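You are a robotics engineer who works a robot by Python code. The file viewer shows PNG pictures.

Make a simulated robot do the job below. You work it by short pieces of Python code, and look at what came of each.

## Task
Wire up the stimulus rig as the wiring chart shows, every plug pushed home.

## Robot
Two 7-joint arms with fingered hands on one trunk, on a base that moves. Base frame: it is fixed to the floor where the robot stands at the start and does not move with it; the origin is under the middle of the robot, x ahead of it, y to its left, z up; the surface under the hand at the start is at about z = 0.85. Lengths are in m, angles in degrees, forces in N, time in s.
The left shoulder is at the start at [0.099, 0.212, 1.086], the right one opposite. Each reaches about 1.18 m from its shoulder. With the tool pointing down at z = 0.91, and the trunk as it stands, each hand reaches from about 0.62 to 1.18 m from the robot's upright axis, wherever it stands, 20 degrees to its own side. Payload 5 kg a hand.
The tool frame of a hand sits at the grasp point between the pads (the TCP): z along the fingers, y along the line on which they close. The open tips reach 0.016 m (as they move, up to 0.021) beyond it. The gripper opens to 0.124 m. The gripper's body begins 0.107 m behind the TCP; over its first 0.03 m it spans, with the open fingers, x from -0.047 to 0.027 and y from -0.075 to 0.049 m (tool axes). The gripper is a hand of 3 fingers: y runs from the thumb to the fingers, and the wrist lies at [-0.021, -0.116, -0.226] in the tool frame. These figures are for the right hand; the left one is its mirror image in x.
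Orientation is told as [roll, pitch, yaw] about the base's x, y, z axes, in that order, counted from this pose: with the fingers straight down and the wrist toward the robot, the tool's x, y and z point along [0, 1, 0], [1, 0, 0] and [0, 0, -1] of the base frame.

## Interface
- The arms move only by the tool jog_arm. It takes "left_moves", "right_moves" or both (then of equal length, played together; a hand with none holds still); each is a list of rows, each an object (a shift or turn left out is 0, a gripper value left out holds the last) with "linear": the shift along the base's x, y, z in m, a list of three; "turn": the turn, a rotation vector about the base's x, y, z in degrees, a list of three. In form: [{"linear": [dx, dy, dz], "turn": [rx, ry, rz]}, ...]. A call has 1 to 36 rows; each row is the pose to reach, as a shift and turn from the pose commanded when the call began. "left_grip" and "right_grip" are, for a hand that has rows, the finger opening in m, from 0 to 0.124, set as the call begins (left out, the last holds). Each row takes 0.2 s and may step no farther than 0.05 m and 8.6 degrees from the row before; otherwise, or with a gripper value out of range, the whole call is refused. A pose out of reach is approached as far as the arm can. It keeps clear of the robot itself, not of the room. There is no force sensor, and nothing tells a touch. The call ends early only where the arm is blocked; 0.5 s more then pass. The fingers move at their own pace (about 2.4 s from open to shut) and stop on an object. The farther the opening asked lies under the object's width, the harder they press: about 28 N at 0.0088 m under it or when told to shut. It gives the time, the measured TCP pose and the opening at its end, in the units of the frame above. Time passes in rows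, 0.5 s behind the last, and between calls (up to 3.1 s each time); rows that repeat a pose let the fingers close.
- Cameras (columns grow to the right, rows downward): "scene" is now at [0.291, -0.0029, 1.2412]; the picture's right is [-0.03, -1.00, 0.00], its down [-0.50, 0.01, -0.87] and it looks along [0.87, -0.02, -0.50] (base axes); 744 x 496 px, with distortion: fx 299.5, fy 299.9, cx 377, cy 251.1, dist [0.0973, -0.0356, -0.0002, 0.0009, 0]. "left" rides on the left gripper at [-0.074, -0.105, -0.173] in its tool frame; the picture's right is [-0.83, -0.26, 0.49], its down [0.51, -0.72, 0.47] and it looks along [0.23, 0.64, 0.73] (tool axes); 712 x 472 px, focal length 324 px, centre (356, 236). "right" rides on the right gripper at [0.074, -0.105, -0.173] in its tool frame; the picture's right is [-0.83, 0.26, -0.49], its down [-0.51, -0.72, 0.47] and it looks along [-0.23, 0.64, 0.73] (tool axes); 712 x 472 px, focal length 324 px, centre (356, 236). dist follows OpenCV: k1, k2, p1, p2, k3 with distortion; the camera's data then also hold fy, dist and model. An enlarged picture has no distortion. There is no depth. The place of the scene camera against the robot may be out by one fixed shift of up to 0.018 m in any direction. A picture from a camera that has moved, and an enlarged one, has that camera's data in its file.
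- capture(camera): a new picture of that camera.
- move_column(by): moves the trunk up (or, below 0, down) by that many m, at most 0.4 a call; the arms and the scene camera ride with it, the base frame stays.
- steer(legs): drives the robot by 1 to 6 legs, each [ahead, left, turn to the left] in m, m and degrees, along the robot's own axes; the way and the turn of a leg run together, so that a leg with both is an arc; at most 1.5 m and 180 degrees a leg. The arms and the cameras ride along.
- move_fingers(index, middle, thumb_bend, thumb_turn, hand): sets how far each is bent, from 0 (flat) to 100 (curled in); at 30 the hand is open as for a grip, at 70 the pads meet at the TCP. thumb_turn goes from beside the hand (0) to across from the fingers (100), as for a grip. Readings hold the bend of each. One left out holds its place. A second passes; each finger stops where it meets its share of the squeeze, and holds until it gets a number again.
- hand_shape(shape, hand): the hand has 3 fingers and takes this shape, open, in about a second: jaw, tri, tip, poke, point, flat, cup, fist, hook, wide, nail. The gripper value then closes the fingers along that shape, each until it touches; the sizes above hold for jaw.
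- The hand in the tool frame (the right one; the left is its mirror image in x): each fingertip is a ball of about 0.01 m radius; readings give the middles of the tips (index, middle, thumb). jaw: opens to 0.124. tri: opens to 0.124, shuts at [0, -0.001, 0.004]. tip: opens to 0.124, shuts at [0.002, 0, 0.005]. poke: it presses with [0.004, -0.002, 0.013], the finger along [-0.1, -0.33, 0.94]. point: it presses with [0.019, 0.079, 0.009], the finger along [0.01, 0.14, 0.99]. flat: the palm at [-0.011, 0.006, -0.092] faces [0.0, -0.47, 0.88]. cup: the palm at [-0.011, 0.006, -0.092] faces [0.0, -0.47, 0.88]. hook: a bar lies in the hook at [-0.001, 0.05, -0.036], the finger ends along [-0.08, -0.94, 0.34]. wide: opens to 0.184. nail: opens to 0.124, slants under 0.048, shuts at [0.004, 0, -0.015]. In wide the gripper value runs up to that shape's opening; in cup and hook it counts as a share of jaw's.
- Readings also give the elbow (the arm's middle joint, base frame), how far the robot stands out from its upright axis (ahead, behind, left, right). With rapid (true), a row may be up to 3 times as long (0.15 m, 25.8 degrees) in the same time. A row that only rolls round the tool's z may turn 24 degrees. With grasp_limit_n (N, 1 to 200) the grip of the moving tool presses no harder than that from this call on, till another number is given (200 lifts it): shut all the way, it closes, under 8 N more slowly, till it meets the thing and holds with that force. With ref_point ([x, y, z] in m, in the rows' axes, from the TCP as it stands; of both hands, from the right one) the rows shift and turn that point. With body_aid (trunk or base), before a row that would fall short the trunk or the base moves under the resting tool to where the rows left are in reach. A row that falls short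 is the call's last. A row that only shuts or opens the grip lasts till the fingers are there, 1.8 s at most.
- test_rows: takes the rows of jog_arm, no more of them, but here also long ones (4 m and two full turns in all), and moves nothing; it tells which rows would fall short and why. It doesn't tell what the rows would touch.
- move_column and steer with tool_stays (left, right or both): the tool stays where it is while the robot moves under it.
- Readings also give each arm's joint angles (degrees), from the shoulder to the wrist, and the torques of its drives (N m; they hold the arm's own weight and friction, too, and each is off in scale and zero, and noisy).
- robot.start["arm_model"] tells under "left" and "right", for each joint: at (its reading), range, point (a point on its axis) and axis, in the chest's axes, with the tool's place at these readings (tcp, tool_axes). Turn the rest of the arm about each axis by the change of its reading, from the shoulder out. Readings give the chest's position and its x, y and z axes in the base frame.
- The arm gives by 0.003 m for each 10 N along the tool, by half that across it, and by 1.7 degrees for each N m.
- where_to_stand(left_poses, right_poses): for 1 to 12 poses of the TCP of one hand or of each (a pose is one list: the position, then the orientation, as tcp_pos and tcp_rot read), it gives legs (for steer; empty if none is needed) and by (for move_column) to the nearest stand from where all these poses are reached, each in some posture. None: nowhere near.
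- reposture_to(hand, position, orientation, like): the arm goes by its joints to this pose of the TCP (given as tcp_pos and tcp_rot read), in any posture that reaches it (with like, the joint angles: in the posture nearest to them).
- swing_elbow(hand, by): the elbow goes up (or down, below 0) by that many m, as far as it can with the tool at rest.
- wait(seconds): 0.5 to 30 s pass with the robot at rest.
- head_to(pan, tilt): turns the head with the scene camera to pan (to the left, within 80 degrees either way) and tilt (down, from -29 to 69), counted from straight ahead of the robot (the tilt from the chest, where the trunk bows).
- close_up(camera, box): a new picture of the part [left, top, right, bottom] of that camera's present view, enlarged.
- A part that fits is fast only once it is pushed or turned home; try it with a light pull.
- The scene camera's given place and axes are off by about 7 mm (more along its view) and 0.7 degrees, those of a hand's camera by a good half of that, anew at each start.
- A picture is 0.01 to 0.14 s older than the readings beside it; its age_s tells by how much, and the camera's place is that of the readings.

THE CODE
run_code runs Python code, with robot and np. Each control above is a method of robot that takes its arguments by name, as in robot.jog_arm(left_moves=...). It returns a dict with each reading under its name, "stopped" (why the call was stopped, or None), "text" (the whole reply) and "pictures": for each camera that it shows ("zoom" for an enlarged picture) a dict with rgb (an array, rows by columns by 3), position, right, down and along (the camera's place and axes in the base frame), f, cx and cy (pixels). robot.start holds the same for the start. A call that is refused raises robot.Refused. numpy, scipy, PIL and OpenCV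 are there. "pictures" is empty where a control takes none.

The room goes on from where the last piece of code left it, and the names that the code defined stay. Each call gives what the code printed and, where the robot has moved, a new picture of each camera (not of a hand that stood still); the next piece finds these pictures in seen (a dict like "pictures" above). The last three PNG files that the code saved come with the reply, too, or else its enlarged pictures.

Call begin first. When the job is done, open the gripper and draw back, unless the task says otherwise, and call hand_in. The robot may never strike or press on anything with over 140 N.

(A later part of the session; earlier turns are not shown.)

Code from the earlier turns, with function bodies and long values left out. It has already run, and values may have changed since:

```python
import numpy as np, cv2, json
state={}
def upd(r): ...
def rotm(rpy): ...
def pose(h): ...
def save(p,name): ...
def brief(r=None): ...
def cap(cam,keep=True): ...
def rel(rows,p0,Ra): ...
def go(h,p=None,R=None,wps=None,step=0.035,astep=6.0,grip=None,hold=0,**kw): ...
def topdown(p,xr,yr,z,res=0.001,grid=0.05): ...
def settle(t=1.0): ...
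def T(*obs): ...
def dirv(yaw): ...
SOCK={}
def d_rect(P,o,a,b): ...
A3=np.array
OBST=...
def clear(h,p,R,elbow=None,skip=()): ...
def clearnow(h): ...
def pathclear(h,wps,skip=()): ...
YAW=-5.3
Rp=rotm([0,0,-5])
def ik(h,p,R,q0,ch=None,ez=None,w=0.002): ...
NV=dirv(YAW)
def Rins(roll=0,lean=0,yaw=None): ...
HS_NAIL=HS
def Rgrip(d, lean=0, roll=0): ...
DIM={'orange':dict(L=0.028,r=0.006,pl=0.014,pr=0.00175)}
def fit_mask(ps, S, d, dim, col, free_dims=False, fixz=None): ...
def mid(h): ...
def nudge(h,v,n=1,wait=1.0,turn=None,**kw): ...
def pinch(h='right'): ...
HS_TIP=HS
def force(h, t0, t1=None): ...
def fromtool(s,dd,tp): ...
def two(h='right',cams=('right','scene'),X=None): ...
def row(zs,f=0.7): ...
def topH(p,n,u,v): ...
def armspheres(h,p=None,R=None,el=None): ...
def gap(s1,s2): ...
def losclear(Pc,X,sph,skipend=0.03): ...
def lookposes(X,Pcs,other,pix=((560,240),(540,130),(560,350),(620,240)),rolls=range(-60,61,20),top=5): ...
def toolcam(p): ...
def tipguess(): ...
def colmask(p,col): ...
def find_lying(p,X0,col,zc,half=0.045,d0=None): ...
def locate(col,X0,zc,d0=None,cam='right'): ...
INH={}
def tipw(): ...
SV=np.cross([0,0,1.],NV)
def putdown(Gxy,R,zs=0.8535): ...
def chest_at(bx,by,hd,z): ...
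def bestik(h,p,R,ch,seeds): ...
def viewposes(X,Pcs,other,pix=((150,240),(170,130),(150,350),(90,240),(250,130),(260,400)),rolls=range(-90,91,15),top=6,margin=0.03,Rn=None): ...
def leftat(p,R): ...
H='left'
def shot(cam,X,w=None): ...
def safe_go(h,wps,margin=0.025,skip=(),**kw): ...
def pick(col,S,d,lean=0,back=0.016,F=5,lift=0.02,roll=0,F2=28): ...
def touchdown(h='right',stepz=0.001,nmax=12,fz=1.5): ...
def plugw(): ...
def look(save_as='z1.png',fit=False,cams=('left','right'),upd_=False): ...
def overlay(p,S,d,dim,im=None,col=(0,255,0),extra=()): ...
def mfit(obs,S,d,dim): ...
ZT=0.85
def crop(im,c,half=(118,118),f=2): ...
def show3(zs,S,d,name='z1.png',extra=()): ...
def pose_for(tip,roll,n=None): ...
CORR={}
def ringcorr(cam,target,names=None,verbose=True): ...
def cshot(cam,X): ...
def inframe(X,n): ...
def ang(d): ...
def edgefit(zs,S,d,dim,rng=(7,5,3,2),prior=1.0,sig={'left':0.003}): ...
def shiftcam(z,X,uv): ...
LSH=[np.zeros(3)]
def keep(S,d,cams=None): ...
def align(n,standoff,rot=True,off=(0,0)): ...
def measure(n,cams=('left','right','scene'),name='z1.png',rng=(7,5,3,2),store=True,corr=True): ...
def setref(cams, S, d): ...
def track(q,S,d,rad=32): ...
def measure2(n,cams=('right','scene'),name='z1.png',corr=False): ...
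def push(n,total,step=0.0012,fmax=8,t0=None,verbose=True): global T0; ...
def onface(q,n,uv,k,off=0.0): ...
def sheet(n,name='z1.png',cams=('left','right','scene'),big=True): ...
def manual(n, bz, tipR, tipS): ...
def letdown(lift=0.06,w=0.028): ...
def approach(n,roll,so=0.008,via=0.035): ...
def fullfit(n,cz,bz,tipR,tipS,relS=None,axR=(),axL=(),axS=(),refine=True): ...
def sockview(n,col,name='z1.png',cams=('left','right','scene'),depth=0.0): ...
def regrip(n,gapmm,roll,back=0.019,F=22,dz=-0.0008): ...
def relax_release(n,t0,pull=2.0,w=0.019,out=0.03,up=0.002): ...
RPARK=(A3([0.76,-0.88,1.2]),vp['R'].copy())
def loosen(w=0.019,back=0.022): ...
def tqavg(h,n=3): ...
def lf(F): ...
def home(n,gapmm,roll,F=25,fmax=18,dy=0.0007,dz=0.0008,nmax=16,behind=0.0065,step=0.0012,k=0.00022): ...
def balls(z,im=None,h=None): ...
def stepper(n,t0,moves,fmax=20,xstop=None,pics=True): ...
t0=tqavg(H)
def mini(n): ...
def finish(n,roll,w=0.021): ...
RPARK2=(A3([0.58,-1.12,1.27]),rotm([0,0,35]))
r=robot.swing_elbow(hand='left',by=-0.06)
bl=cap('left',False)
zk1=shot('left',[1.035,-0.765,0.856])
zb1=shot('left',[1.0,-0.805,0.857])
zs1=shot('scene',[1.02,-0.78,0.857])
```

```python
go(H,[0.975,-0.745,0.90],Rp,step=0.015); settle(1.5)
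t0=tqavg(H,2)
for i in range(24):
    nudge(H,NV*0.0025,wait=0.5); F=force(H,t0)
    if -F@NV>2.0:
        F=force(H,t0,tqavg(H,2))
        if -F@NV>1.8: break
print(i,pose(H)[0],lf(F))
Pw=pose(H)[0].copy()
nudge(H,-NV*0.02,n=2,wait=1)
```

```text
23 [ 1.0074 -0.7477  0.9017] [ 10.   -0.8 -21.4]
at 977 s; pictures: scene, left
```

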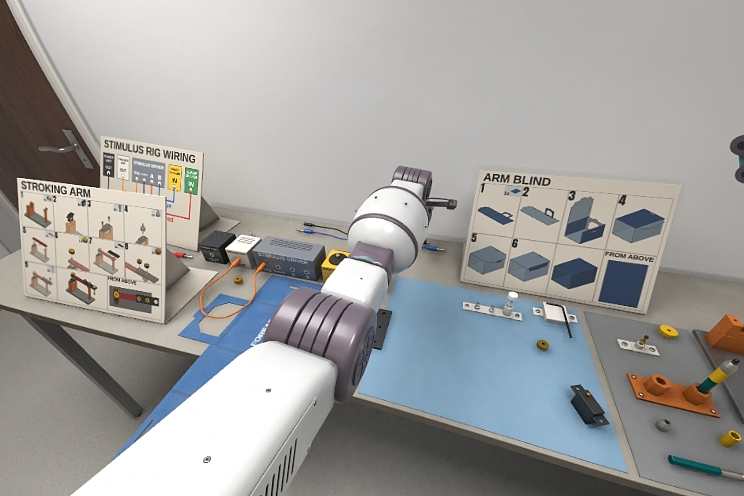

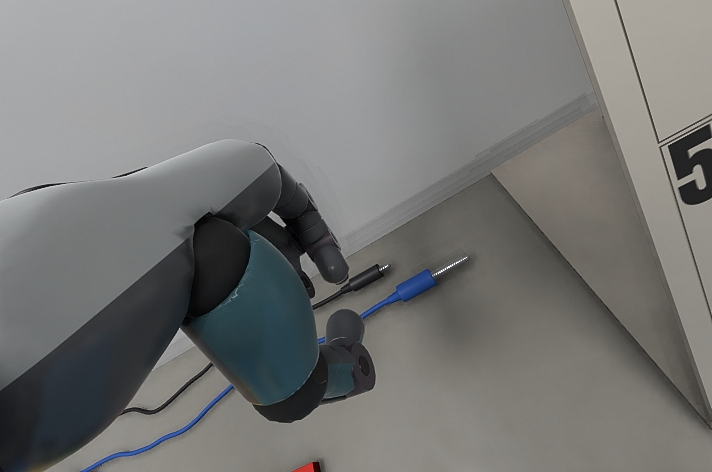

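```python
brief(); print(state['left_joint torques'],t0,state['left_fingertips'])
nudge(H,-NV*0.06+A3([0,0,0.03]),n=4,wait=1.5); brief(); print(state['left_joint torques'],state['left_fingertips'])
```

```text
left [0.9889, -0.745, 0.9019] [0.3, -0.2, -4.8] w 0.0212 nail q [83.0, -19.7, -15.2, 32.9, 0.9, -58.9, 5.4] elb [0.4384, -0.644, 1.1141]
right [0.5787, -1.1227, 1.2685] [-0.1, 0.0, 35.1] w 0.029 nail q [43.4, 138.7, -26.8, 126.1, -36.3, 33.3, 158.1] elb [0.096, -1.3385, 1.6347]
t 977.5 base [-0.0002, -0.8073, 15.2] chest [0.0336, -0.7978, 1.3056] trunk [-0.486, 0.077] out [1.041, 0.26, 0.296, 0.63]
[36.41, -7.81, -1.06, 19.55, 0.0, 1.54, -0.1] [37.98  -1.485 12.21  -0.355 -0.64   1.415 -0.14 ] [[-0.0058, 0.0216, -0.0148], [0.0129, -0.0045, -0.0572], [-0.0033, -0.022, -0.0169]]
left [0.9287, -0.7388, 0.9313] [0.3, -0.2, -4.8] w 0.0212 nail q [75.3, -9.8, -32.2, 58.5, 12.1, -72.7, 14.1] elb [0.4034, -0.5816, 1.0493]
right [0.5786, -1.1227, 1.2685] [-0.1, 0.0, 35.1] w 0.029 nail q [43.6, 138.8, -26.8, 126.1, -36.3, 33.4, 158.1] elb [0.096, -1.3385, 1.6347]
t 980.3 base [-0.0002, -0.8073, 15.2] chest [0.0337, -0.798, 1.3054] trunk [-0.486, 0.077] out [0.985, 0.26, 0.288, 0.63]
[33.57, -8.34, 4.43, 16.89, -0.41, 1.5, -0.09] [[-0.0058, 0.0216, -0.0148], [0.0129, -0.0045, -0.0572], [-0.0033, -0.022, -0.0169]]
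at 980 s; pictures: scene, left
```

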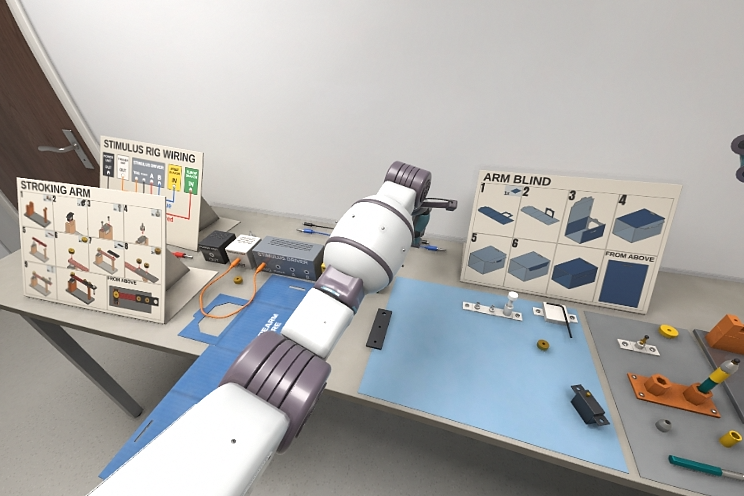

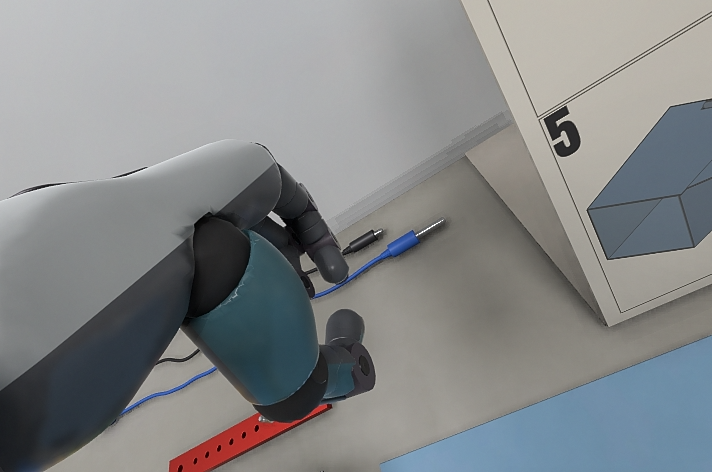

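```python
go(H,[0.80,-0.66,1.08],Rp,step=0.03)
r=robot.swing_elbow(hand='left',by=0.15); brief(r)
q,e,mg,el=ik('right',A3([0.62,-1.08,1.28]),rotm([0,0,35]),A3([100,64,-47,120,81,-89,31.])); print(q,e,mg,el)
r=robot.reposture_to(hand='right',position=[0.62,-1.08,1.28],orientation=[0,0,35],like=[float(v) for v in q]); brief(r)
def drive(x,y,hd,**kw):
    bx,by,h0=state['robot x, y, heading']; dx,dy=x-bx,y-by; c,s=np.cos(np.radians(h0)),np.sin(np.radians(h0)); legs=[]
    if np.hypot(dx,dy)>0.005: legs.append([float(c*dx+s*dy),float(-s*dx+c*dy),0])
    if abs(hd-h0)>1: legs.append([0,0,float(hd-h0)])
    r=robot.steer(legs=legs,**kw); brief(r); return r
ch=chest_at(0.13,-0.81,15.2,1.307)
for p in([1.035,-0.75,0.845],[1.0,-0.785,0.845],[0.99,-0.5,1.38]):
    q,e,mg,el=ik('left',A3(p),Rp,A3([105,10,-70,60,50,-60,40.]),ch); print(p,np.round(q),round(e,4),round(mg),el)
drive(0.13,-0.81,15.2); settle(1)
```

```text
left [0.8016, -0.6621, 1.0797] [-0.1, -0.1, -5.1] w 0.0212 nail q [101.3, 23.7, -75.1, 91.7, 54.4, -74.6, 46.6] elb [0.3823, -0.3159, 1.2264]
right [0.5785, -1.1221, 1.2676] [-0.1, 0.0, 35.1] w 0.029 nail q [43.5, 138.7, -26.8, 126.1, -36.3, 33.3, 158.1] elb [0.096, -1.3385, 1.6347]
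t 984.0 base [-0.0002, -0.8073, 15.2] chest [0.0332, -0.798, 1.3055] trunk [-0.486, 0.077] out [0.883, 0.26, 0.458, 0.63]
[ 49.6254 101.15    -6.1262 122.5973 103.0489 -66.8563  12.7057] 1.0111972395270222e-06 21.402747199134694 [ 0.2214 -1.4534  1.3933]
left [0.8011, -0.6616, 1.0799] [-0.1, -0.1, -5.1] w 0.0212 nail q [100.8, 23.7, -75.2, 91.5, 54.3, -74.3, 46.5] elb [0.3809, -0.3156, 1.2264]
right [0.6198, -1.0801, 1.2807] [0.0, -0.1, 34.8] w 0.029 nail q [49.6, 100.6, -6.3, 122.8, 102.4, -67.1, 13.2] elb [0.2235, -1.4539, 1.3922]
t 988.5 base [-0.0002, -0.8073, 15.2] chest [0.0328, -0.7986, 1.3075] trunk [-0.486, 0.077] out [0.882, 0.26, 0.458, 0.77]
[1.035, -0.75, 0.845] [ 86.   4. -77.  57.  42. -56.  39.] 0.0 27 [ 0.55   -0.4813  1.115 ]
[1.0, -0.785, 0.845] [ 85.   5. -79.  65.  38. -60.  46.] 0.0 28 [ 0.5441 -0.4747  1.1057]
[0.99, -0.5, 1.38] [124.  24. -75.  63.  80. -80.  19.] 0.0 35 [ 0.5003 -0.3241  1.4217]
left [0.9305, -0.6637, 1.0809] [-0.1, -0.1, -5.1] w 0.0212 nail q [100.8, 23.7, -75.2, 91.5, 54.4, -74.3, 46.5] elb [0.5132, -0.318, 1.228]
right [0.7488, -1.0819, 1.2802] [0.0, -0.2, 34.8] w 0.029 nail q [49.7, 100.7, -6.4, 122.8, 102.4, -67.1, 13.2] elb [0.3528, -1.4558, 1.3932]
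t 990.5 base [0.1275, -0.8087, 15.5] chest [0.1622, -0.8012, 1.3072] trunk [-0.489, 0.074] out [0.882, 0.26, 0.458, 0.77]
at 991 s; pictures: scene, right, left
```

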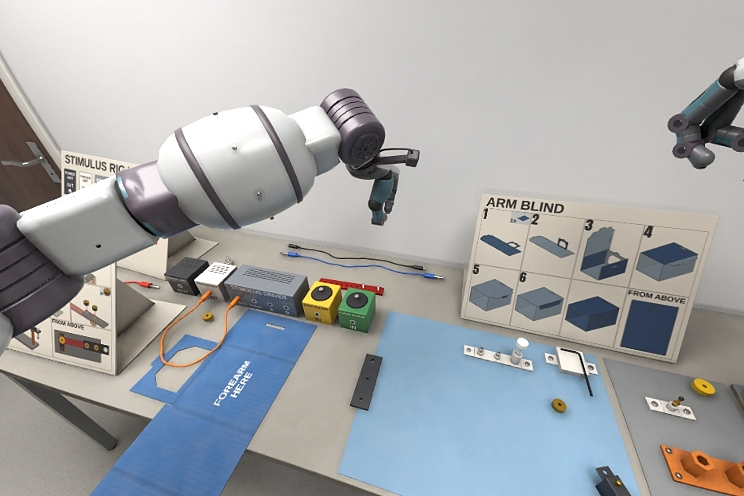

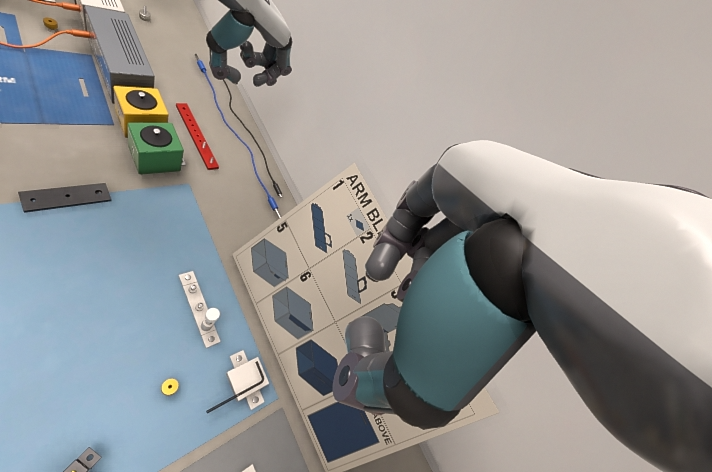

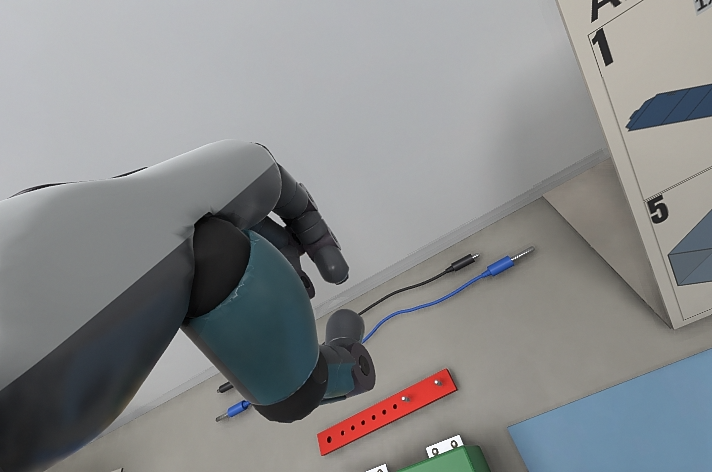

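```python
DIM['black']=dict(L=0.028,r=0.0068,pl=0.0095,pr=0.00275,rl=0.010,rr0=0.0045,rr1=0.003)
DIM['blue']=dict(L=0.028,r=0.0075,pl=0.030,pr=0.003175,rl=0.010,rr0=0.005,rr1=0.0032)
Sb,db,dmb,e=fit_mask([zb1,zs1],A3([0.9975,-0.7985,0.8575]),A3([-0.07,-1,0])/1.0024,DIM['blue'],'blue',True); print(Sb,db,dmb,e)
Sk,dk,dmk,e=fit_mask([zk1,zs1],A3([1.028,-0.7655,0.857]),A3([-0.08,-1,0])/1.003,DIM['black'],'black',True); print(Sk,dk,dmk,e)
save(row([overlay(zk1,Sk,dk,dmk),overlay(zb1,Sb,db,dmb)],1),'z1.png')
go(H,wps=[([0.98,-0.745,0.93],Rp),([0.998,-0.747,0.90],Rp)],step=0.02); settle(1.5)
nudge(H,NV*0.002,wait=0.5); t0=tqavg(H,2)
for i in range(16):
    nudge(H,NV*0.002,wait=0); F=force(H,t0,tqavg(H,2)); print(pose(H)[0],lf(F))
    if -F@NV>2.0: break
nudge(H,-NV*0.025,n=2,wait=1)
```

```text
[ 0.9965 -0.7987  0.8577] [-0.0756 -0.9971  0.0058] {'L': np.float64(0.02789488053005362), 'r': np.float64(0.006295738487150589), 'pl': 0.03, 'pr': 0.003175, 'rl': 0.01, 'rr0': 0.005, 'rr1': 0.0032} 0.13330019506958496
[ 1.0276 -0.7656  0.8548] [-0.0939 -0.9956 -0.0058] {'L': np.float64(0.027818941568989487), 'r': np.float64(0.006765089773631608), 'pl': 0.0095, 'pr': 0.00275, 'rl': 0.01, 'rr0': 0.0045, 'rr1': 0.003} 0.11443451887851872
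[ 1.0009 -0.7472  0.9005] [-0.4  0.1  1. ]
[ 1.0036 -0.7472  0.9005] [-0.3 -0.   0.4]
[ 1.0043 -0.7472  0.9012] [-0.7  0.1  0.9]
[ 1.0069 -0.7481  0.9014] [-0.1  0.2  0.6]
[ 1.0082 -0.7469  0.9012] [-0.3 -0.1  0.9]
[ 1.0112 -0.749   0.8995] [-0.4  0.3  0.6]
[ 1.0134 -0.7469  0.9021] [ 0.4  0.1 -0.1]
[ 1.0155 -0.7475  0.9001] [ 0.1 -0.1 -0.1]
[ 1.0153 -0.7476  0.9002] [-0.5  0.2  0.5]
[ 1.0185 -0.748   0.9008] [-2.   0.3  0.6]
at 1015 s; pictures: scene, left, z1.png
```

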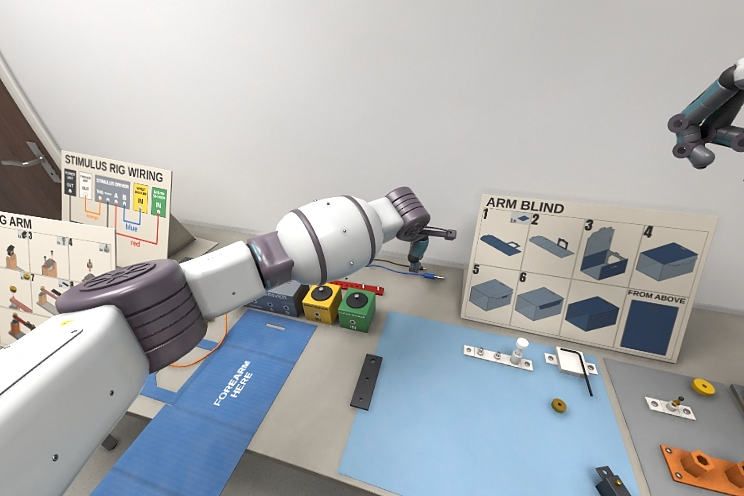

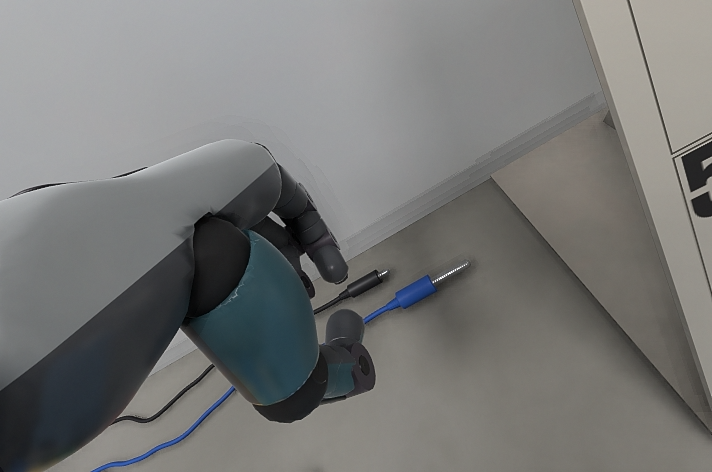

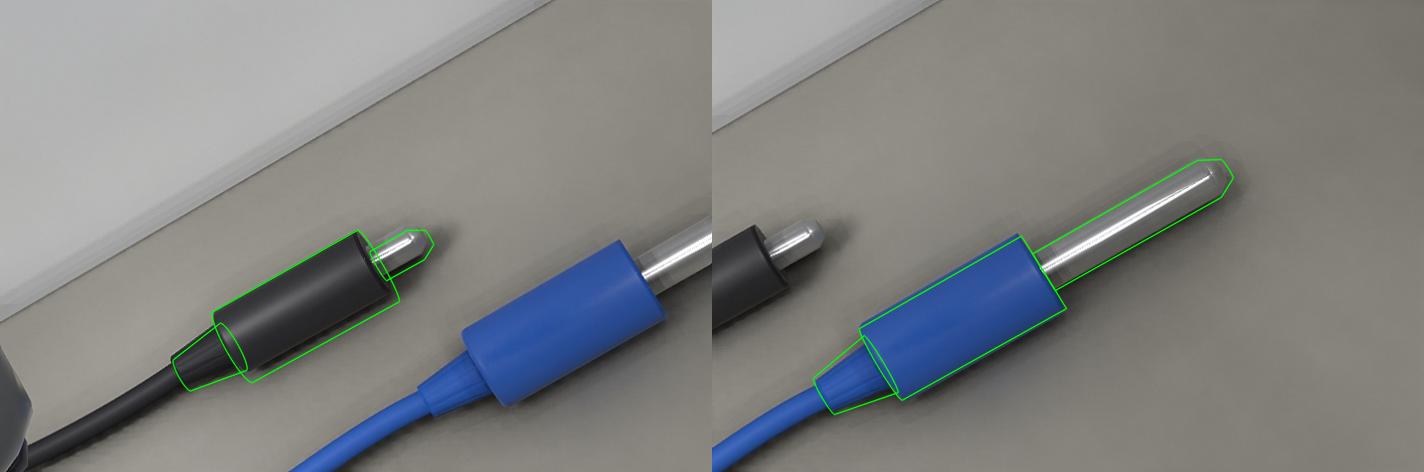

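```python
OBST['wall']=lambda P:(A3([1.088,-0.75,0])-np.atleast_2d(P))@dirv(YAW)
OBST['blind']=lambda P:d_rect(P,A3([0.862,-0.865,ZT]),A3([-0.04,-0.42,0]),A3([0.15,-0.014,0.27]))
DIM['black'].update(r=0.0058,rr0=0.0041,rr1=0.0029,pl=0.009); DIM['blue'].update(r=0.0066,rr0=0.0046,rr1=0.003,pl=0.0295)
go(H,[0.985,-0.755,0.905],Rp,step=0.02); settle(1.5)
S_,d_,ov=locate('blue',A3([0.998,-0.785,0]),0.8566,A3([0,-1,0]),cam='left'); save(ov,'z0.png')
G=S_-d_*0.012; Rg=Rgrip(d_); print(clear('left',G-Rg@mid(H)+A3([0,0,0.004]),Rg,skip=('table',)))
pick('blue',S_,d_,back=0.012,F=5,F2=None,lift=0.014)
save(cshot('left',pinch(H)),'z1.png')
Rg=Rins(0,0,-103); go(H,A3([0.928,-0.775,0.874])-Rg@mid(H),Rg,step=0.008); settle(0.5)
letdown(w=0.026); brief()
```

```text
plug [ 0.9971 -0.8008  0.8566] yaw -93.8 err 0.09
{'wall': (0.014, 4), 'blind': (0.044, 14), 'clutter': (0.083, 14)}
touch at [ 0.9988 -0.7872  0.8623] [-1.1  0.6  1.8]
width 0.0052 in hand [-0.0175 -0.0019 -0.0098] [-1.     -0.0059  0.007 ]
touch at [ 0.9285 -0.7746  0.8671] [-1.3  0.3  2.2]
left [0.933, -0.7706, 0.9109] [-0.2, 0.2, -13.3] w 0.0256 nail q [91.8, 14.7, -82.7, 84.3, 45.8, -62.7, 46.1] elb [0.5334, -0.3906, 1.1459]
right [0.7487, -1.0832, 1.2811] [0.0, -0.1, 34.8] w 0.029 nail q [49.8, 100.7, -6.4, 122.8, 102.5, -67.2, 13.2] elb [0.3528, -1.4558, 1.3932]
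t 1041.2 base [0.1275, -0.8088, 15.5] chest [0.1636, -0.7999, 1.3068] trunk [-0.489, 0.074] out [0.854, 0.26, 0.379, 0.77]
at 1041 s; pictures: scene, left, z0.png, z1.png
```

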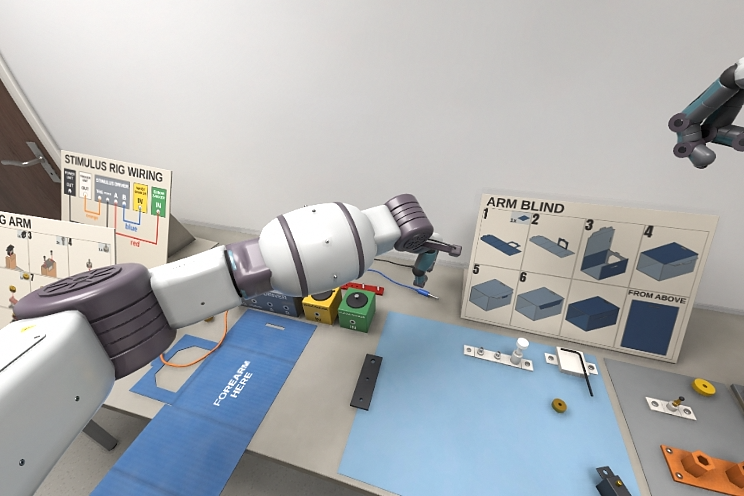

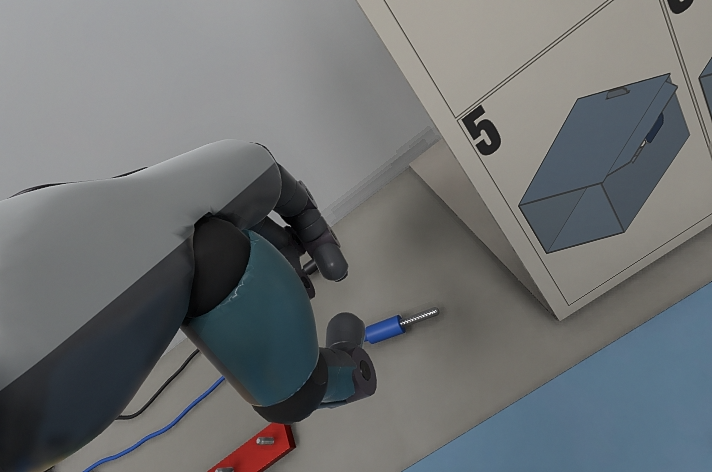

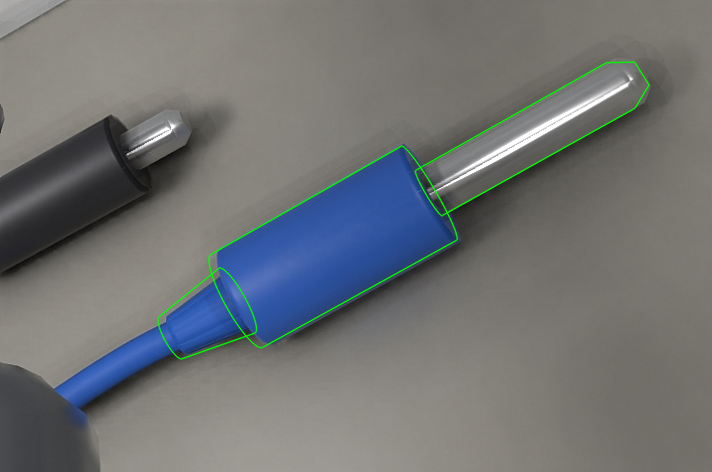

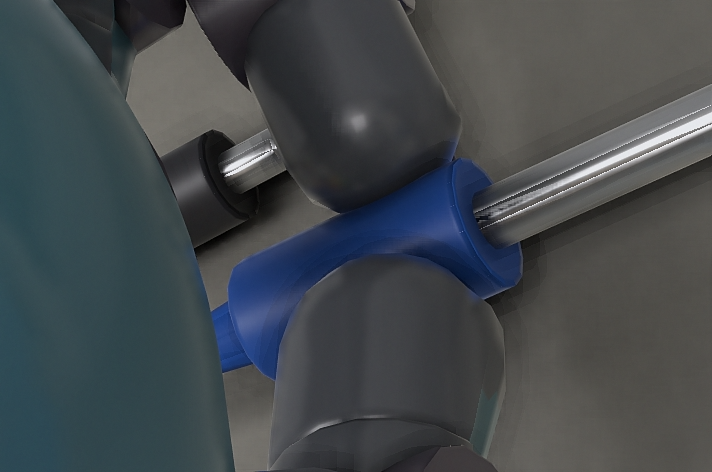

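```python
nudge(H,[0,0.01,0.03],n=2,wait=0)
upd(robot.hand_shape(shape='tip',hand='left')); upd(robot.jog_arm(left_moves=[{}]*3,left_grip=0.019)); settle(1.5); HS=HS_TIP
go(H,[1.015,-0.725,0.915],Rp,step=0.02); settle(1.5)
def colmask(p,col):
    im=np.asarray(p['rgb']).astype(float); R_,G_,B_=im[...,0],im[...,1],im[...,2]; s=im.sum(2)+1
    if col=='black': return (im.max(2)<p.get('thr',92))&(im.max(2)-im.min(2)<20)&(B_>=R_-1)
    return {'orange':((R_-B_)/s>0.25)&(R_>60)&(G_>0.25*R_),'red':((R_-np.maximum(G_,B_))/s>0.27)&(R_>45)&(G_<0.4*R_),'blue':((B_-R_)/s>0.25)&(B_>50)&(B_>1.5*G_)}[col]
CORR['left']=pose(H)[1]@LSH[0]
z=cshot('left',[1.028,-0.755,0.856]); Sk=A3([1.0285,-0.766,0.8558]); dk=A3([-0.09,-0.996,0]); save(overlay(z,Sk,dk,DIM['black']),'z0.png')
G=Sk-dk*0.014-NV*0.001; Rg=Rgrip(dk); print(clear('left',G+A3([0,0,0.007])-Rg@mid(H),Rg,skip=('table',)),state['left_fingertips'])
```

```text
{'wall': (0.004, 8), 'blind': (0.053, 14), 'boxes': (0.118, 11)} [[-0.0015, 0.0195, 0.0059], [0.0132, -0.0041, -0.057], [-0.0006, -0.0197, 0.0029]]
at 1050 s; pictures: scene, left, z0.png
```

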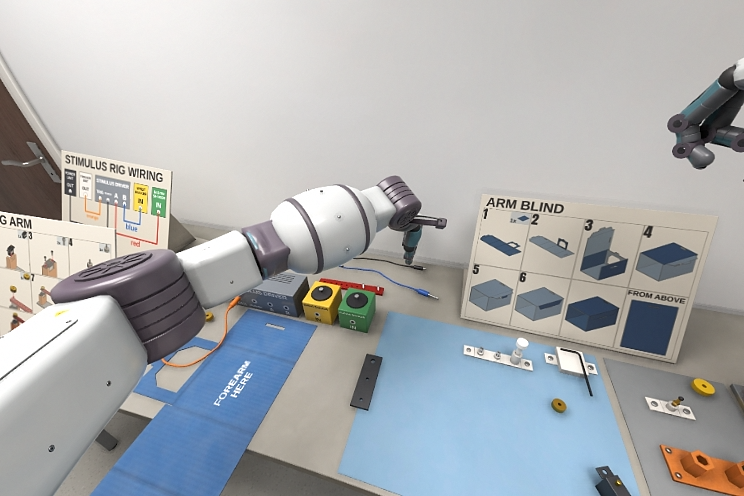

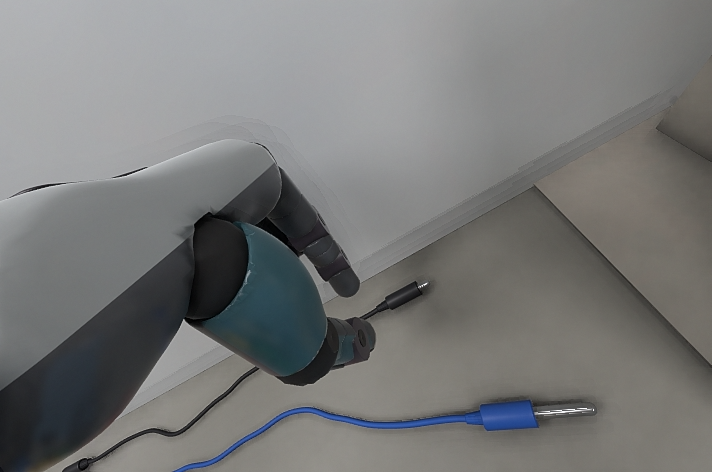

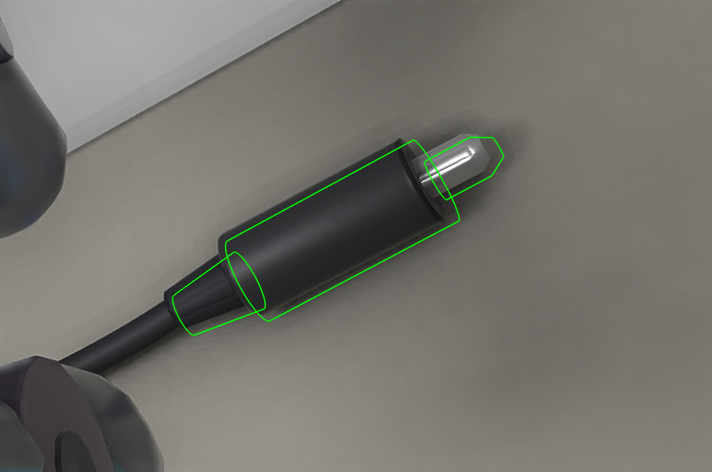

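```python
G=G+A3([0.001,0.001,0]); Rg=Rgrip(dk,0,4)
go(H,G+A3([0,0,0.03])-Rg@mid(H),Rg,step=0.008); settle(1)
go(H,G+A3([0,0,0.011])-Rg@mid(H),Rg,step=0.005); settle(1)
touchdown(H); nudge(H,[0,0,0.0015],wait=0.5)
nudge(H,-NV*0.03,n=10,wait=0.5); nudge(H,NV*0.002,wait=0)
nudge(H,[-0.015,0,0.05],n=4,wait=0); nudge(H,[-0.03,0.02,0.01],n=2,wait=0); print(pose(H)[0])
upd(robot.hand_shape(shape='nail',hand='left')); upd(robot.jog_arm(left_moves=[{}]*3,left_grip=0.022)); settle(1); HS=HS_NAIL
go(H,[0.985,-0.722,0.905],Rp,step=0.02); settle(1.5)
S_,d_,ov=locate('black',A3([1.003,-0.752,0]),0.8558,A3([0,-1,0]),cam='left'); save(ov,'z0.png')
```

```text
touch at [ 1.0282 -0.7513  0.8623] [ 2.9 -0.6  1.6]
[ 0.9579 -0.7266  0.9286]
plug [ 1.0015 -0.7616  0.8558] yaw -103.7 err 0.16
at 1074 s; pictures: scene, left, z0.png
```

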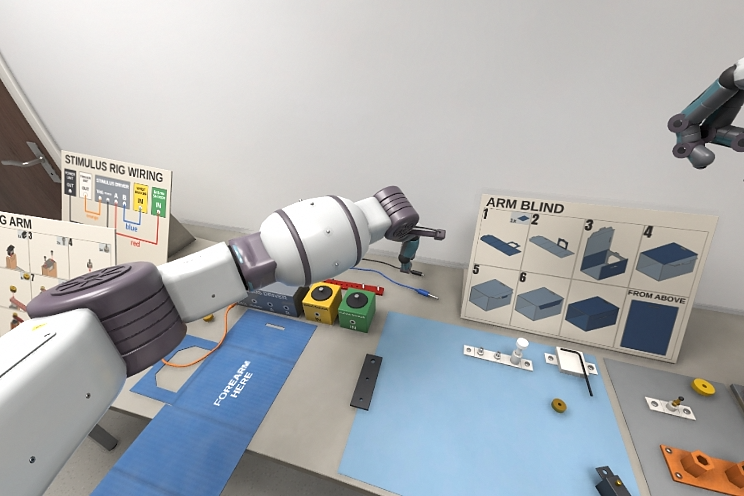

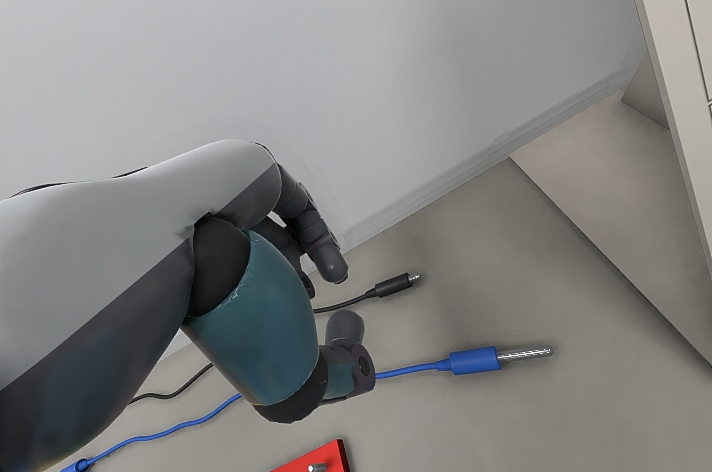

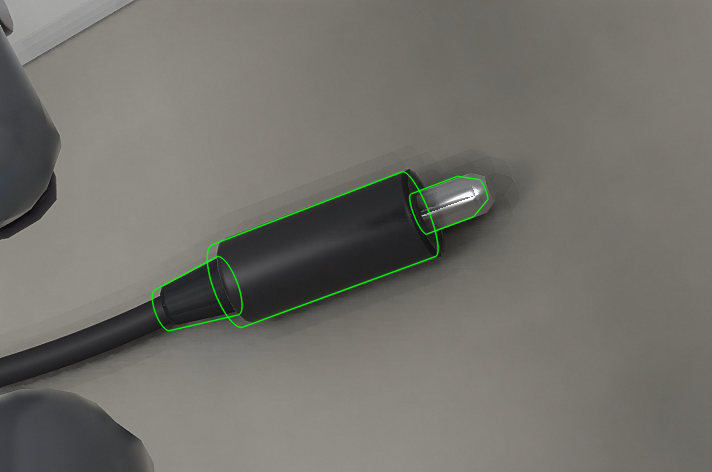

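```python
pick('black',S_,d_,back=0.016,F=5,F2=None,lift=0.021)
Rg=pose(H)[1]
wps=[([1.0,-0.70,0.97],Rp),([1.01,-0.60,1.11],Rp),([1.015,-0.50,1.25],Rp),([1.01,-0.45,1.39],Rp)]
print(pathclear(H,wps,skip=('table',)))
if state['left_grip_width']>0.003:
    go(H,wps=wps,step=0.014); settle(2); brief()
upd(robot.head_to(pan=5,tilt=28)); settle(1)
```

```text
touch at [ 1.0049 -0.7459  0.861 ] [-1.4  0.8  1.7]
width 0.0057 in hand [-0.0204 -0.0023 -0.0103] [-1.     -0.0001  0.0052]
(0.013, 'wall', 4, [1.006, -0.736, 0.88])
left [1.0102, -0.4524, 1.3881] [0.1, 0.1, -4.9] w 0.006 nail q [121.8, 21.6, -65.5, 54.9, 73.6, -82.9, 11.5] elb [0.5157, -0.3334, 1.4032]
right [0.7495, -1.0833, 1.2805] [0.0, -0.1, 34.8] w 0.029 nail q [49.5, 100.6, -6.6, 122.9, 102.2, -67.0, 13.2] elb [0.3521, -1.4537, 1.3939]
t 1099.2 base [0.1275, -0.8088, 15.5] chest [0.163, -0.8003, 1.309] trunk [-0.489, 0.074] out [1.008, 0.26, 0.451, 0.77]
at 1101 s; pictures: scene, left
```

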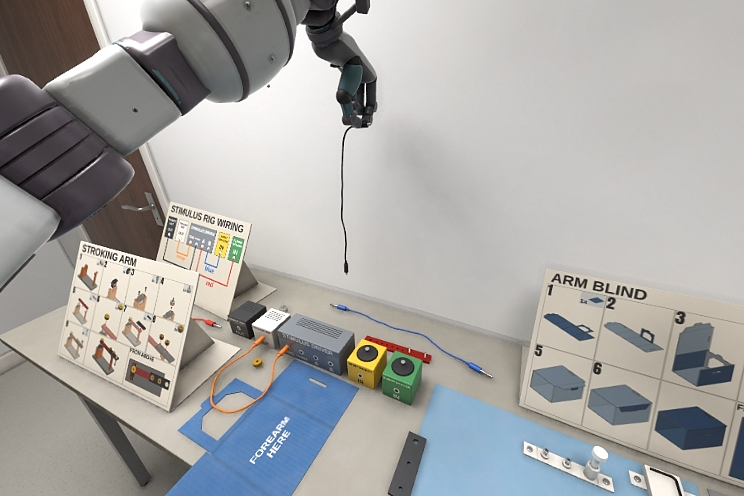

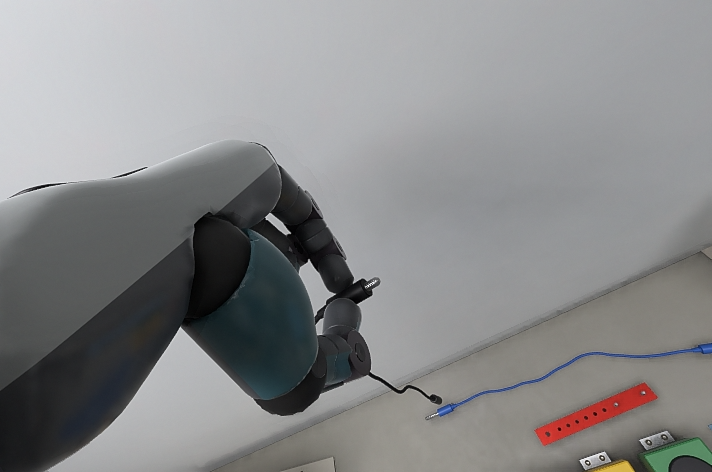

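```python
import inspect
p=cap('scene'); save(p,'a.png')
p=cap('left'); save(p,'b.png')
```

```text
at 1101 s; pictures: a.png, b.png
```

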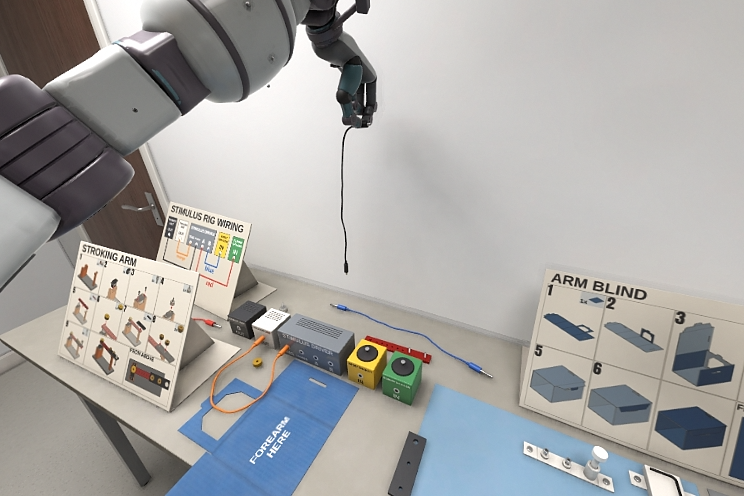

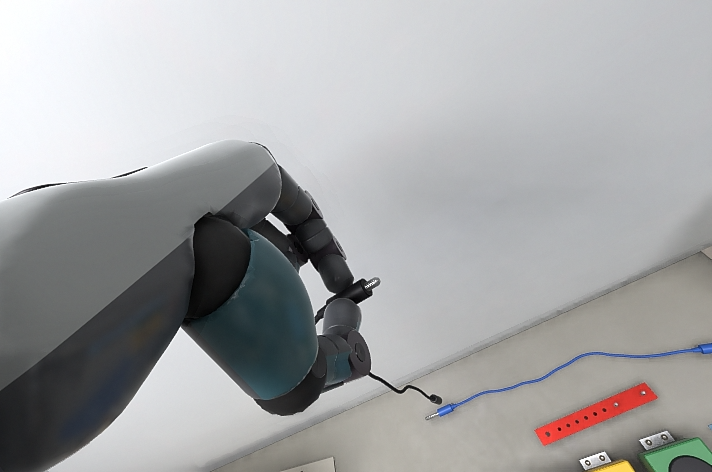

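```python
drive(0.0,-0.807,15.2); settle(1.5)
print(pose('left')[0], pose('right')[0])
upd(robot.head_to(pan=12,tilt=30))
p0,R0=pose('left')
wps=[(A3([0.78,-0.52,1.39]),rotm([0,0,30])),(A3([0.68,-0.57,1.37]),rotm([0,0,60]))]
r=robot.test_rows(left_moves=rel(wps,p0,R0)); print(r['text'][:600])
print(pathclear('left',wps))
```

```text
left [0.8816, -0.4503, 1.3873] [0.1, 0.0, -4.9] w 0.006 nail q [121.8, 21.6, -65.5, 55.0, 73.6, -82.9, 11.6] elb [0.3874, -0.3356, 1.4021]
right [0.622, -1.0814, 1.2788] [0.0, -0.1, 34.8] w 0.029 nail q [49.5, 100.6, -6.7, 122.9, 102.2, -67.0, 13.2] elb [0.2239, -1.4552, 1.3944]
t 1103.2 base [-0.0009, -0.8093, 15.1] chest [0.0338, -0.7996, 1.3093] trunk [-0.49, 0.073] out [1.008, 0.26, 0.451, 0.77]
[ 0.8817 -0.4503  1.3876] [ 0.6221 -1.0814  1.2791]
every row is in reach
left fingertips at the last pose, as now bent (base frame): [[0.691, -0.564, 1.385], [0.667, -0.566, 1.439], [0.673, -0.584, 1.387]]
(0.173, 'wall', 4, [0.87, -0.458, 1.388])
at 1106 s; pictures: scene, right, left
```

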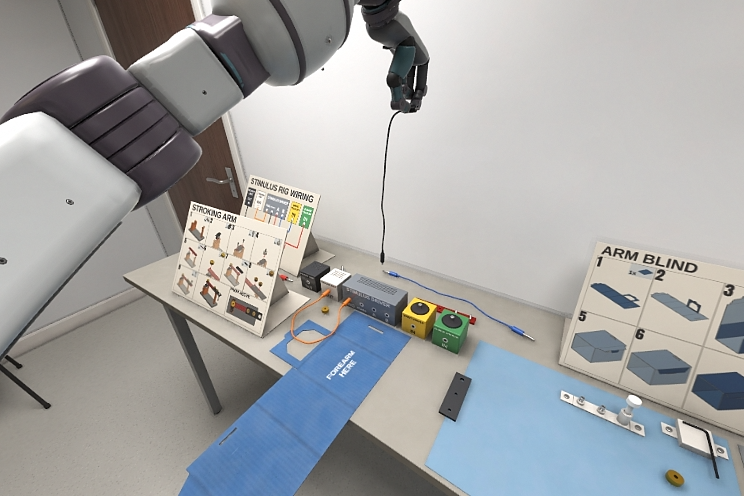

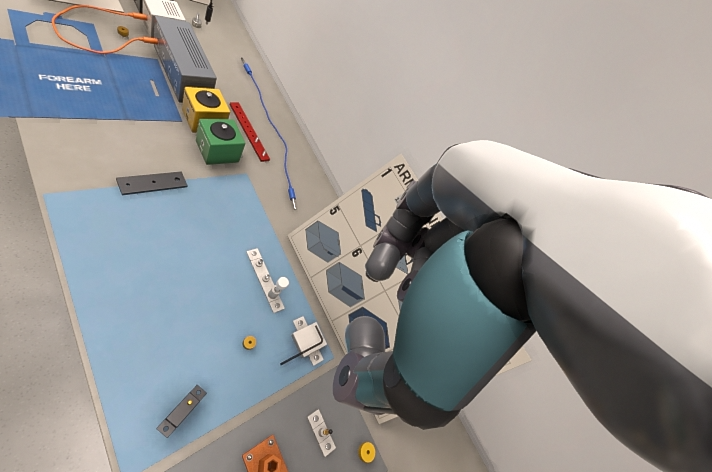

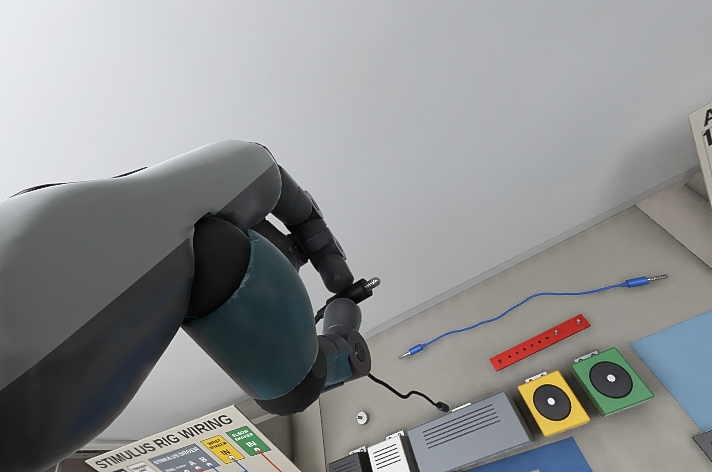

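```python
p0,R0=pose('left')
wps=[(A3([0.78,-0.50,1.39]),rotm([0,0,30])),(A3([0.69,-0.55,1.37]),rotm([0,0,60])),(A3([0.665,-0.585,1.32]),Rins(0,0))]
r=robot.test_rows(left_moves=rel(wps,p0,R0)); print(r['text'][:300])
safe_go('left',wps,step=0.012,astep=4); settle(2); brief()
```

```text
every row is in reach
left fingertips at the last pose, as now bent (base frame): [[0.673, -0.574, 1.335], [0.651, -0.587, 1.389], [0.665, -0.6, 1.337]]
left [0.6652, -0.5829, 1.3211] [0.0, -0.1, 84.7] w 0.0061 nail q [142.1, 19.8, -102.2, 92.1, 93.0, -115.3, 132.3] elb [0.3425, -0.3603, 1.5386]
right [0.622, -1.0815, 1.2791] [0.0, -0.1, 34.8] w 0.029 nail q [49.3, 100.2, -6.9, 122.9, 101.8, -67.1, 13.3] elb [0.2226, -1.4568, 1.3922]
t 1114.7 base [-0.0008, -0.8094, 15.1] chest [0.0312, -0.8003, 1.3104] trunk [-0.49, 0.073] out [0.747, 0.26, 0.422, 0.771]
at 1115 s; pictures: scene, left
```

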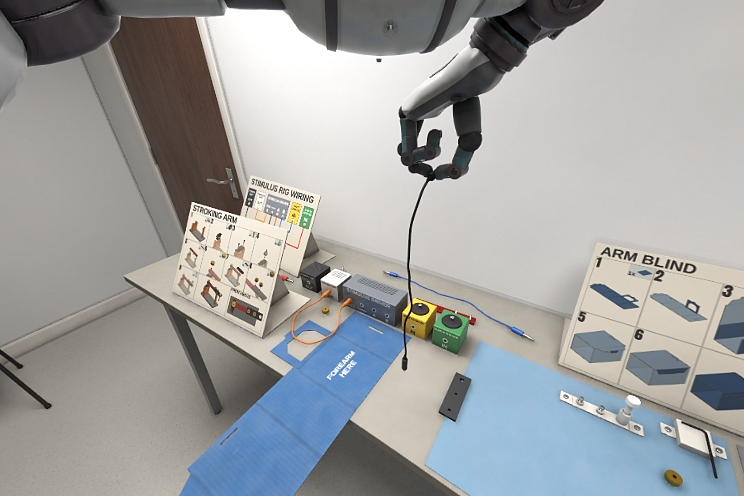

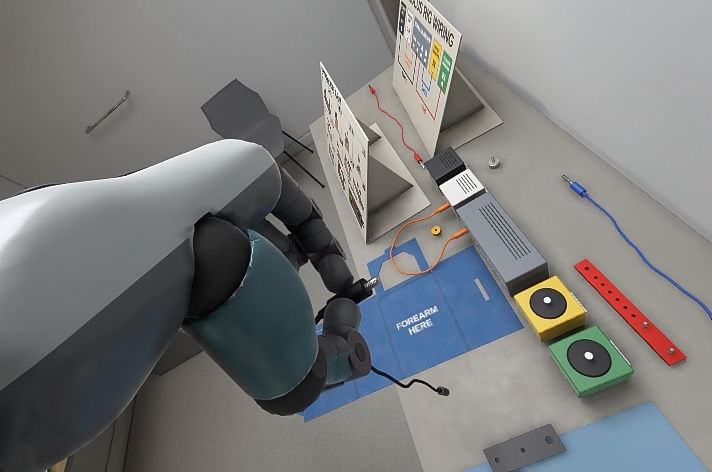

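```python
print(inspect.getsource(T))
ps=cap('scene'); pl=cap('left'); pr=cap('right')
print(T([(ps,404,369),(pl,447,392)]))
```

```text
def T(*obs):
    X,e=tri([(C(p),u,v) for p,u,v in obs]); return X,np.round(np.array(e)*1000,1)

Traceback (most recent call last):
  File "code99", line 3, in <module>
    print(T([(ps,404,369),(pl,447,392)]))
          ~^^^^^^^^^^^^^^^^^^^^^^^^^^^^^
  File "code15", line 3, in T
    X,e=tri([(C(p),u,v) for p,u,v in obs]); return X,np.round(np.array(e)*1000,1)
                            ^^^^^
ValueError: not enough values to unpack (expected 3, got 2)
at 1116 s; pictures: none, as the robot has not moved
```

```python
print(T((ps,404,369),(pl,447,392)))
```

```text
(array([ 0.6219, -0.5696,  0.9266]), array([0.4, 0.4]))
at 1116 s; pictures: none, as the robot has not moved
```

```python
Rr=Rins(0,0)
wps=[(A3([0.75,-0.58,1.30]),Rr),(A3([0.745,-0.58,1.245]),Rr)]
go('left',wps=wps,step=0.008); settle(1.5); brief()
a=cap('scene')
wps=[(A3([0.70,-0.57,1.20]),Rr),(A3([0.66,-0.54,1.14]),Rr),(A3([0.65,-0.47,1.06]),Rr),(A3([0.68,-0.41,0.98]),Rr),(A3([0.72,-0.39,0.92]),Rr)]
print(pathclear('left',wps))
p0,R0=pose('left'); r=robot.test_rows(left_moves=rel(wps,p0,R0)); print(r['text'][:300])
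go('left',wps=wps,step=0.01); settle(1.5); brief(); save(a,'a.png')
```

```text
left [0.7441, -0.5814, 1.2435] [0.0, -0.1, 84.7] w 0.0061 nail q [142.4, 12.0, -116.3, 81.6, 95.1, -101.7, 128.0] elb [0.3745, -0.4176, 1.5384]
right [0.622, -1.0815, 1.2788] [0.0, -0.1, 34.8] w 0.029 nail q [49.5, 100.3, -6.8, 122.9, 101.9, -67.1, 13.3] elb [0.2226, -1.4568, 1.3922]
t 1121.2 base [-0.0008, -0.8094, 15.1] chest [0.0342, -0.7996, 1.3107] trunk [-0.49, 0.073] out [0.824, 0.26, 0.37, 0.771]
(0.06, 'boxes', 3, [0.72, -0.39, 0.92])
every row is in reach
left fingertips at the last pose, as now bent (base frame): [[0.727, -0.379, 0.936], [0.707, -0.394, 0.99], [0.722, -0.406, 0.938]]
left [0.7202, -0.3896, 0.9219] [-0.2, 0.1, 0.1] w 0.0061 nail q [120.6, 46.1, -122.6, 96.7, 60.9, -35.9, 54.9] elb [0.2497, -0.1841, 1.3386]
right [0.622, -1.0815, 1.2788] [0.0, -0.2, 34.8] w 0.029 nail q [49.8, 100.4, -6.6, 122.9, 102.2, -67.3, 13.2] elb [0.2241, -1.4568, 1.3931]
t 1134.0 base [-0.0008, -0.8094, 15.1] chest [0.0335, -0.7996, 1.3091] trunk [-0.49, 0.073] out [0.87, 0.26, 0.631, 0.77]
at 1134 s; pictures: scene, left, a.png
```

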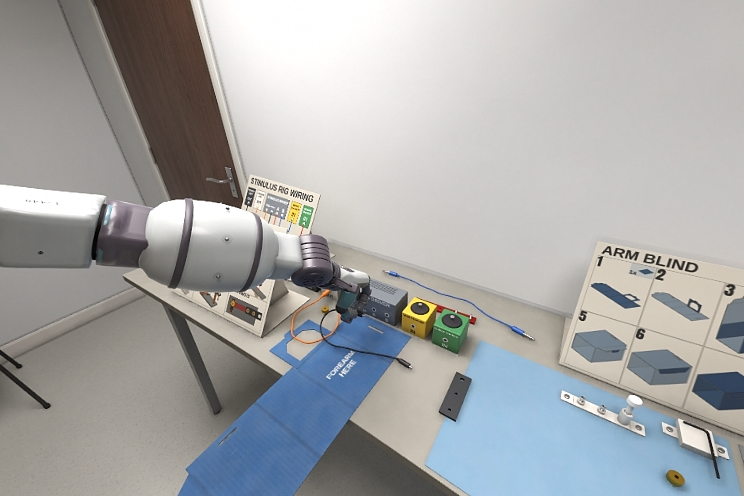

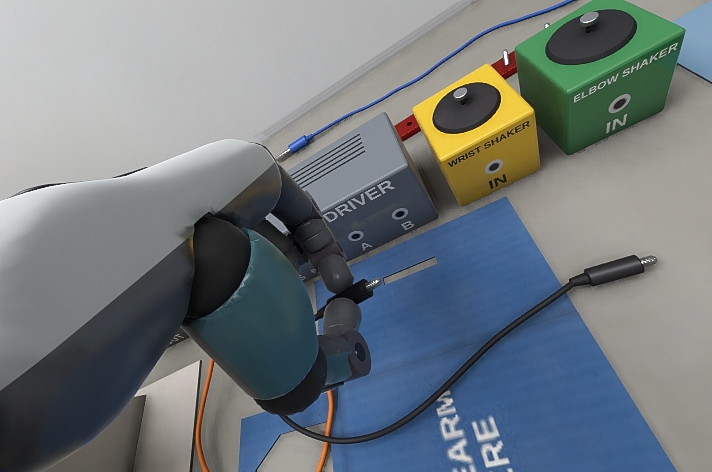

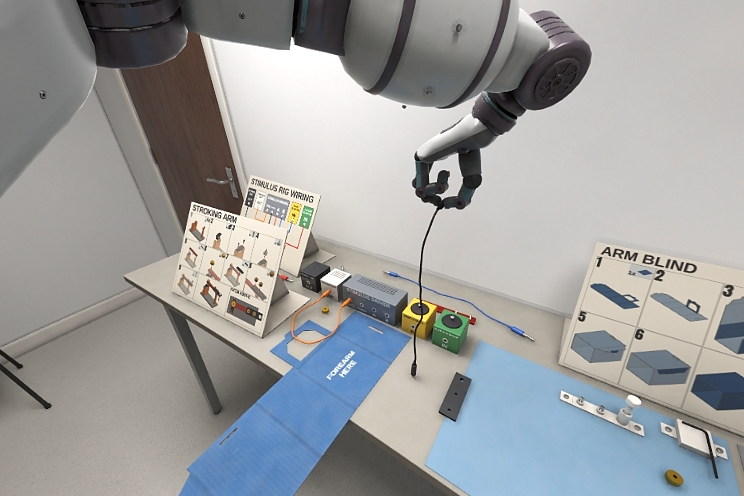

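```python
print(R0)
import types
used=set()
for k,v in list(globals().items()):
    if isinstance(v,types.FunctionType) and v.__module__ in (None,'__main__',globals().get('__name__')):
        def names(c):
            s=set(c.co_names)
            for q in c.co_consts:
                if isinstance(q,types.CodeType): s|=names(q)
            return s
        used|={x for x in names(v.__code__) if x in globals() and not isinstance(globals()[x],(types.FunctionType,types.ModuleType))}
print(sorted(used))
```

```text
[[-0.9655  0.2605 -0.004 ]
 [ 0.2605  0.9655 -0.0009]
 [ 0.0036 -0.0019 -1.    ]]
['A3', 'AM', 'CAL', 'CAMS', 'CORR', 'DIM', 'H', 'HS', 'INH', 'LCAM', 'LSH', 'NV', 'OBST', 'R0', 'RCAM', 'REF', 'Rot', 'SHIFT', 'SN', 'SOCK', 'SV', 'T0', 'TW', 'YAW', 'robot', 'shots', 'sift', 'state', 'views', 'x']
at 1134 s; pictures: none, as the robot has not moved
```

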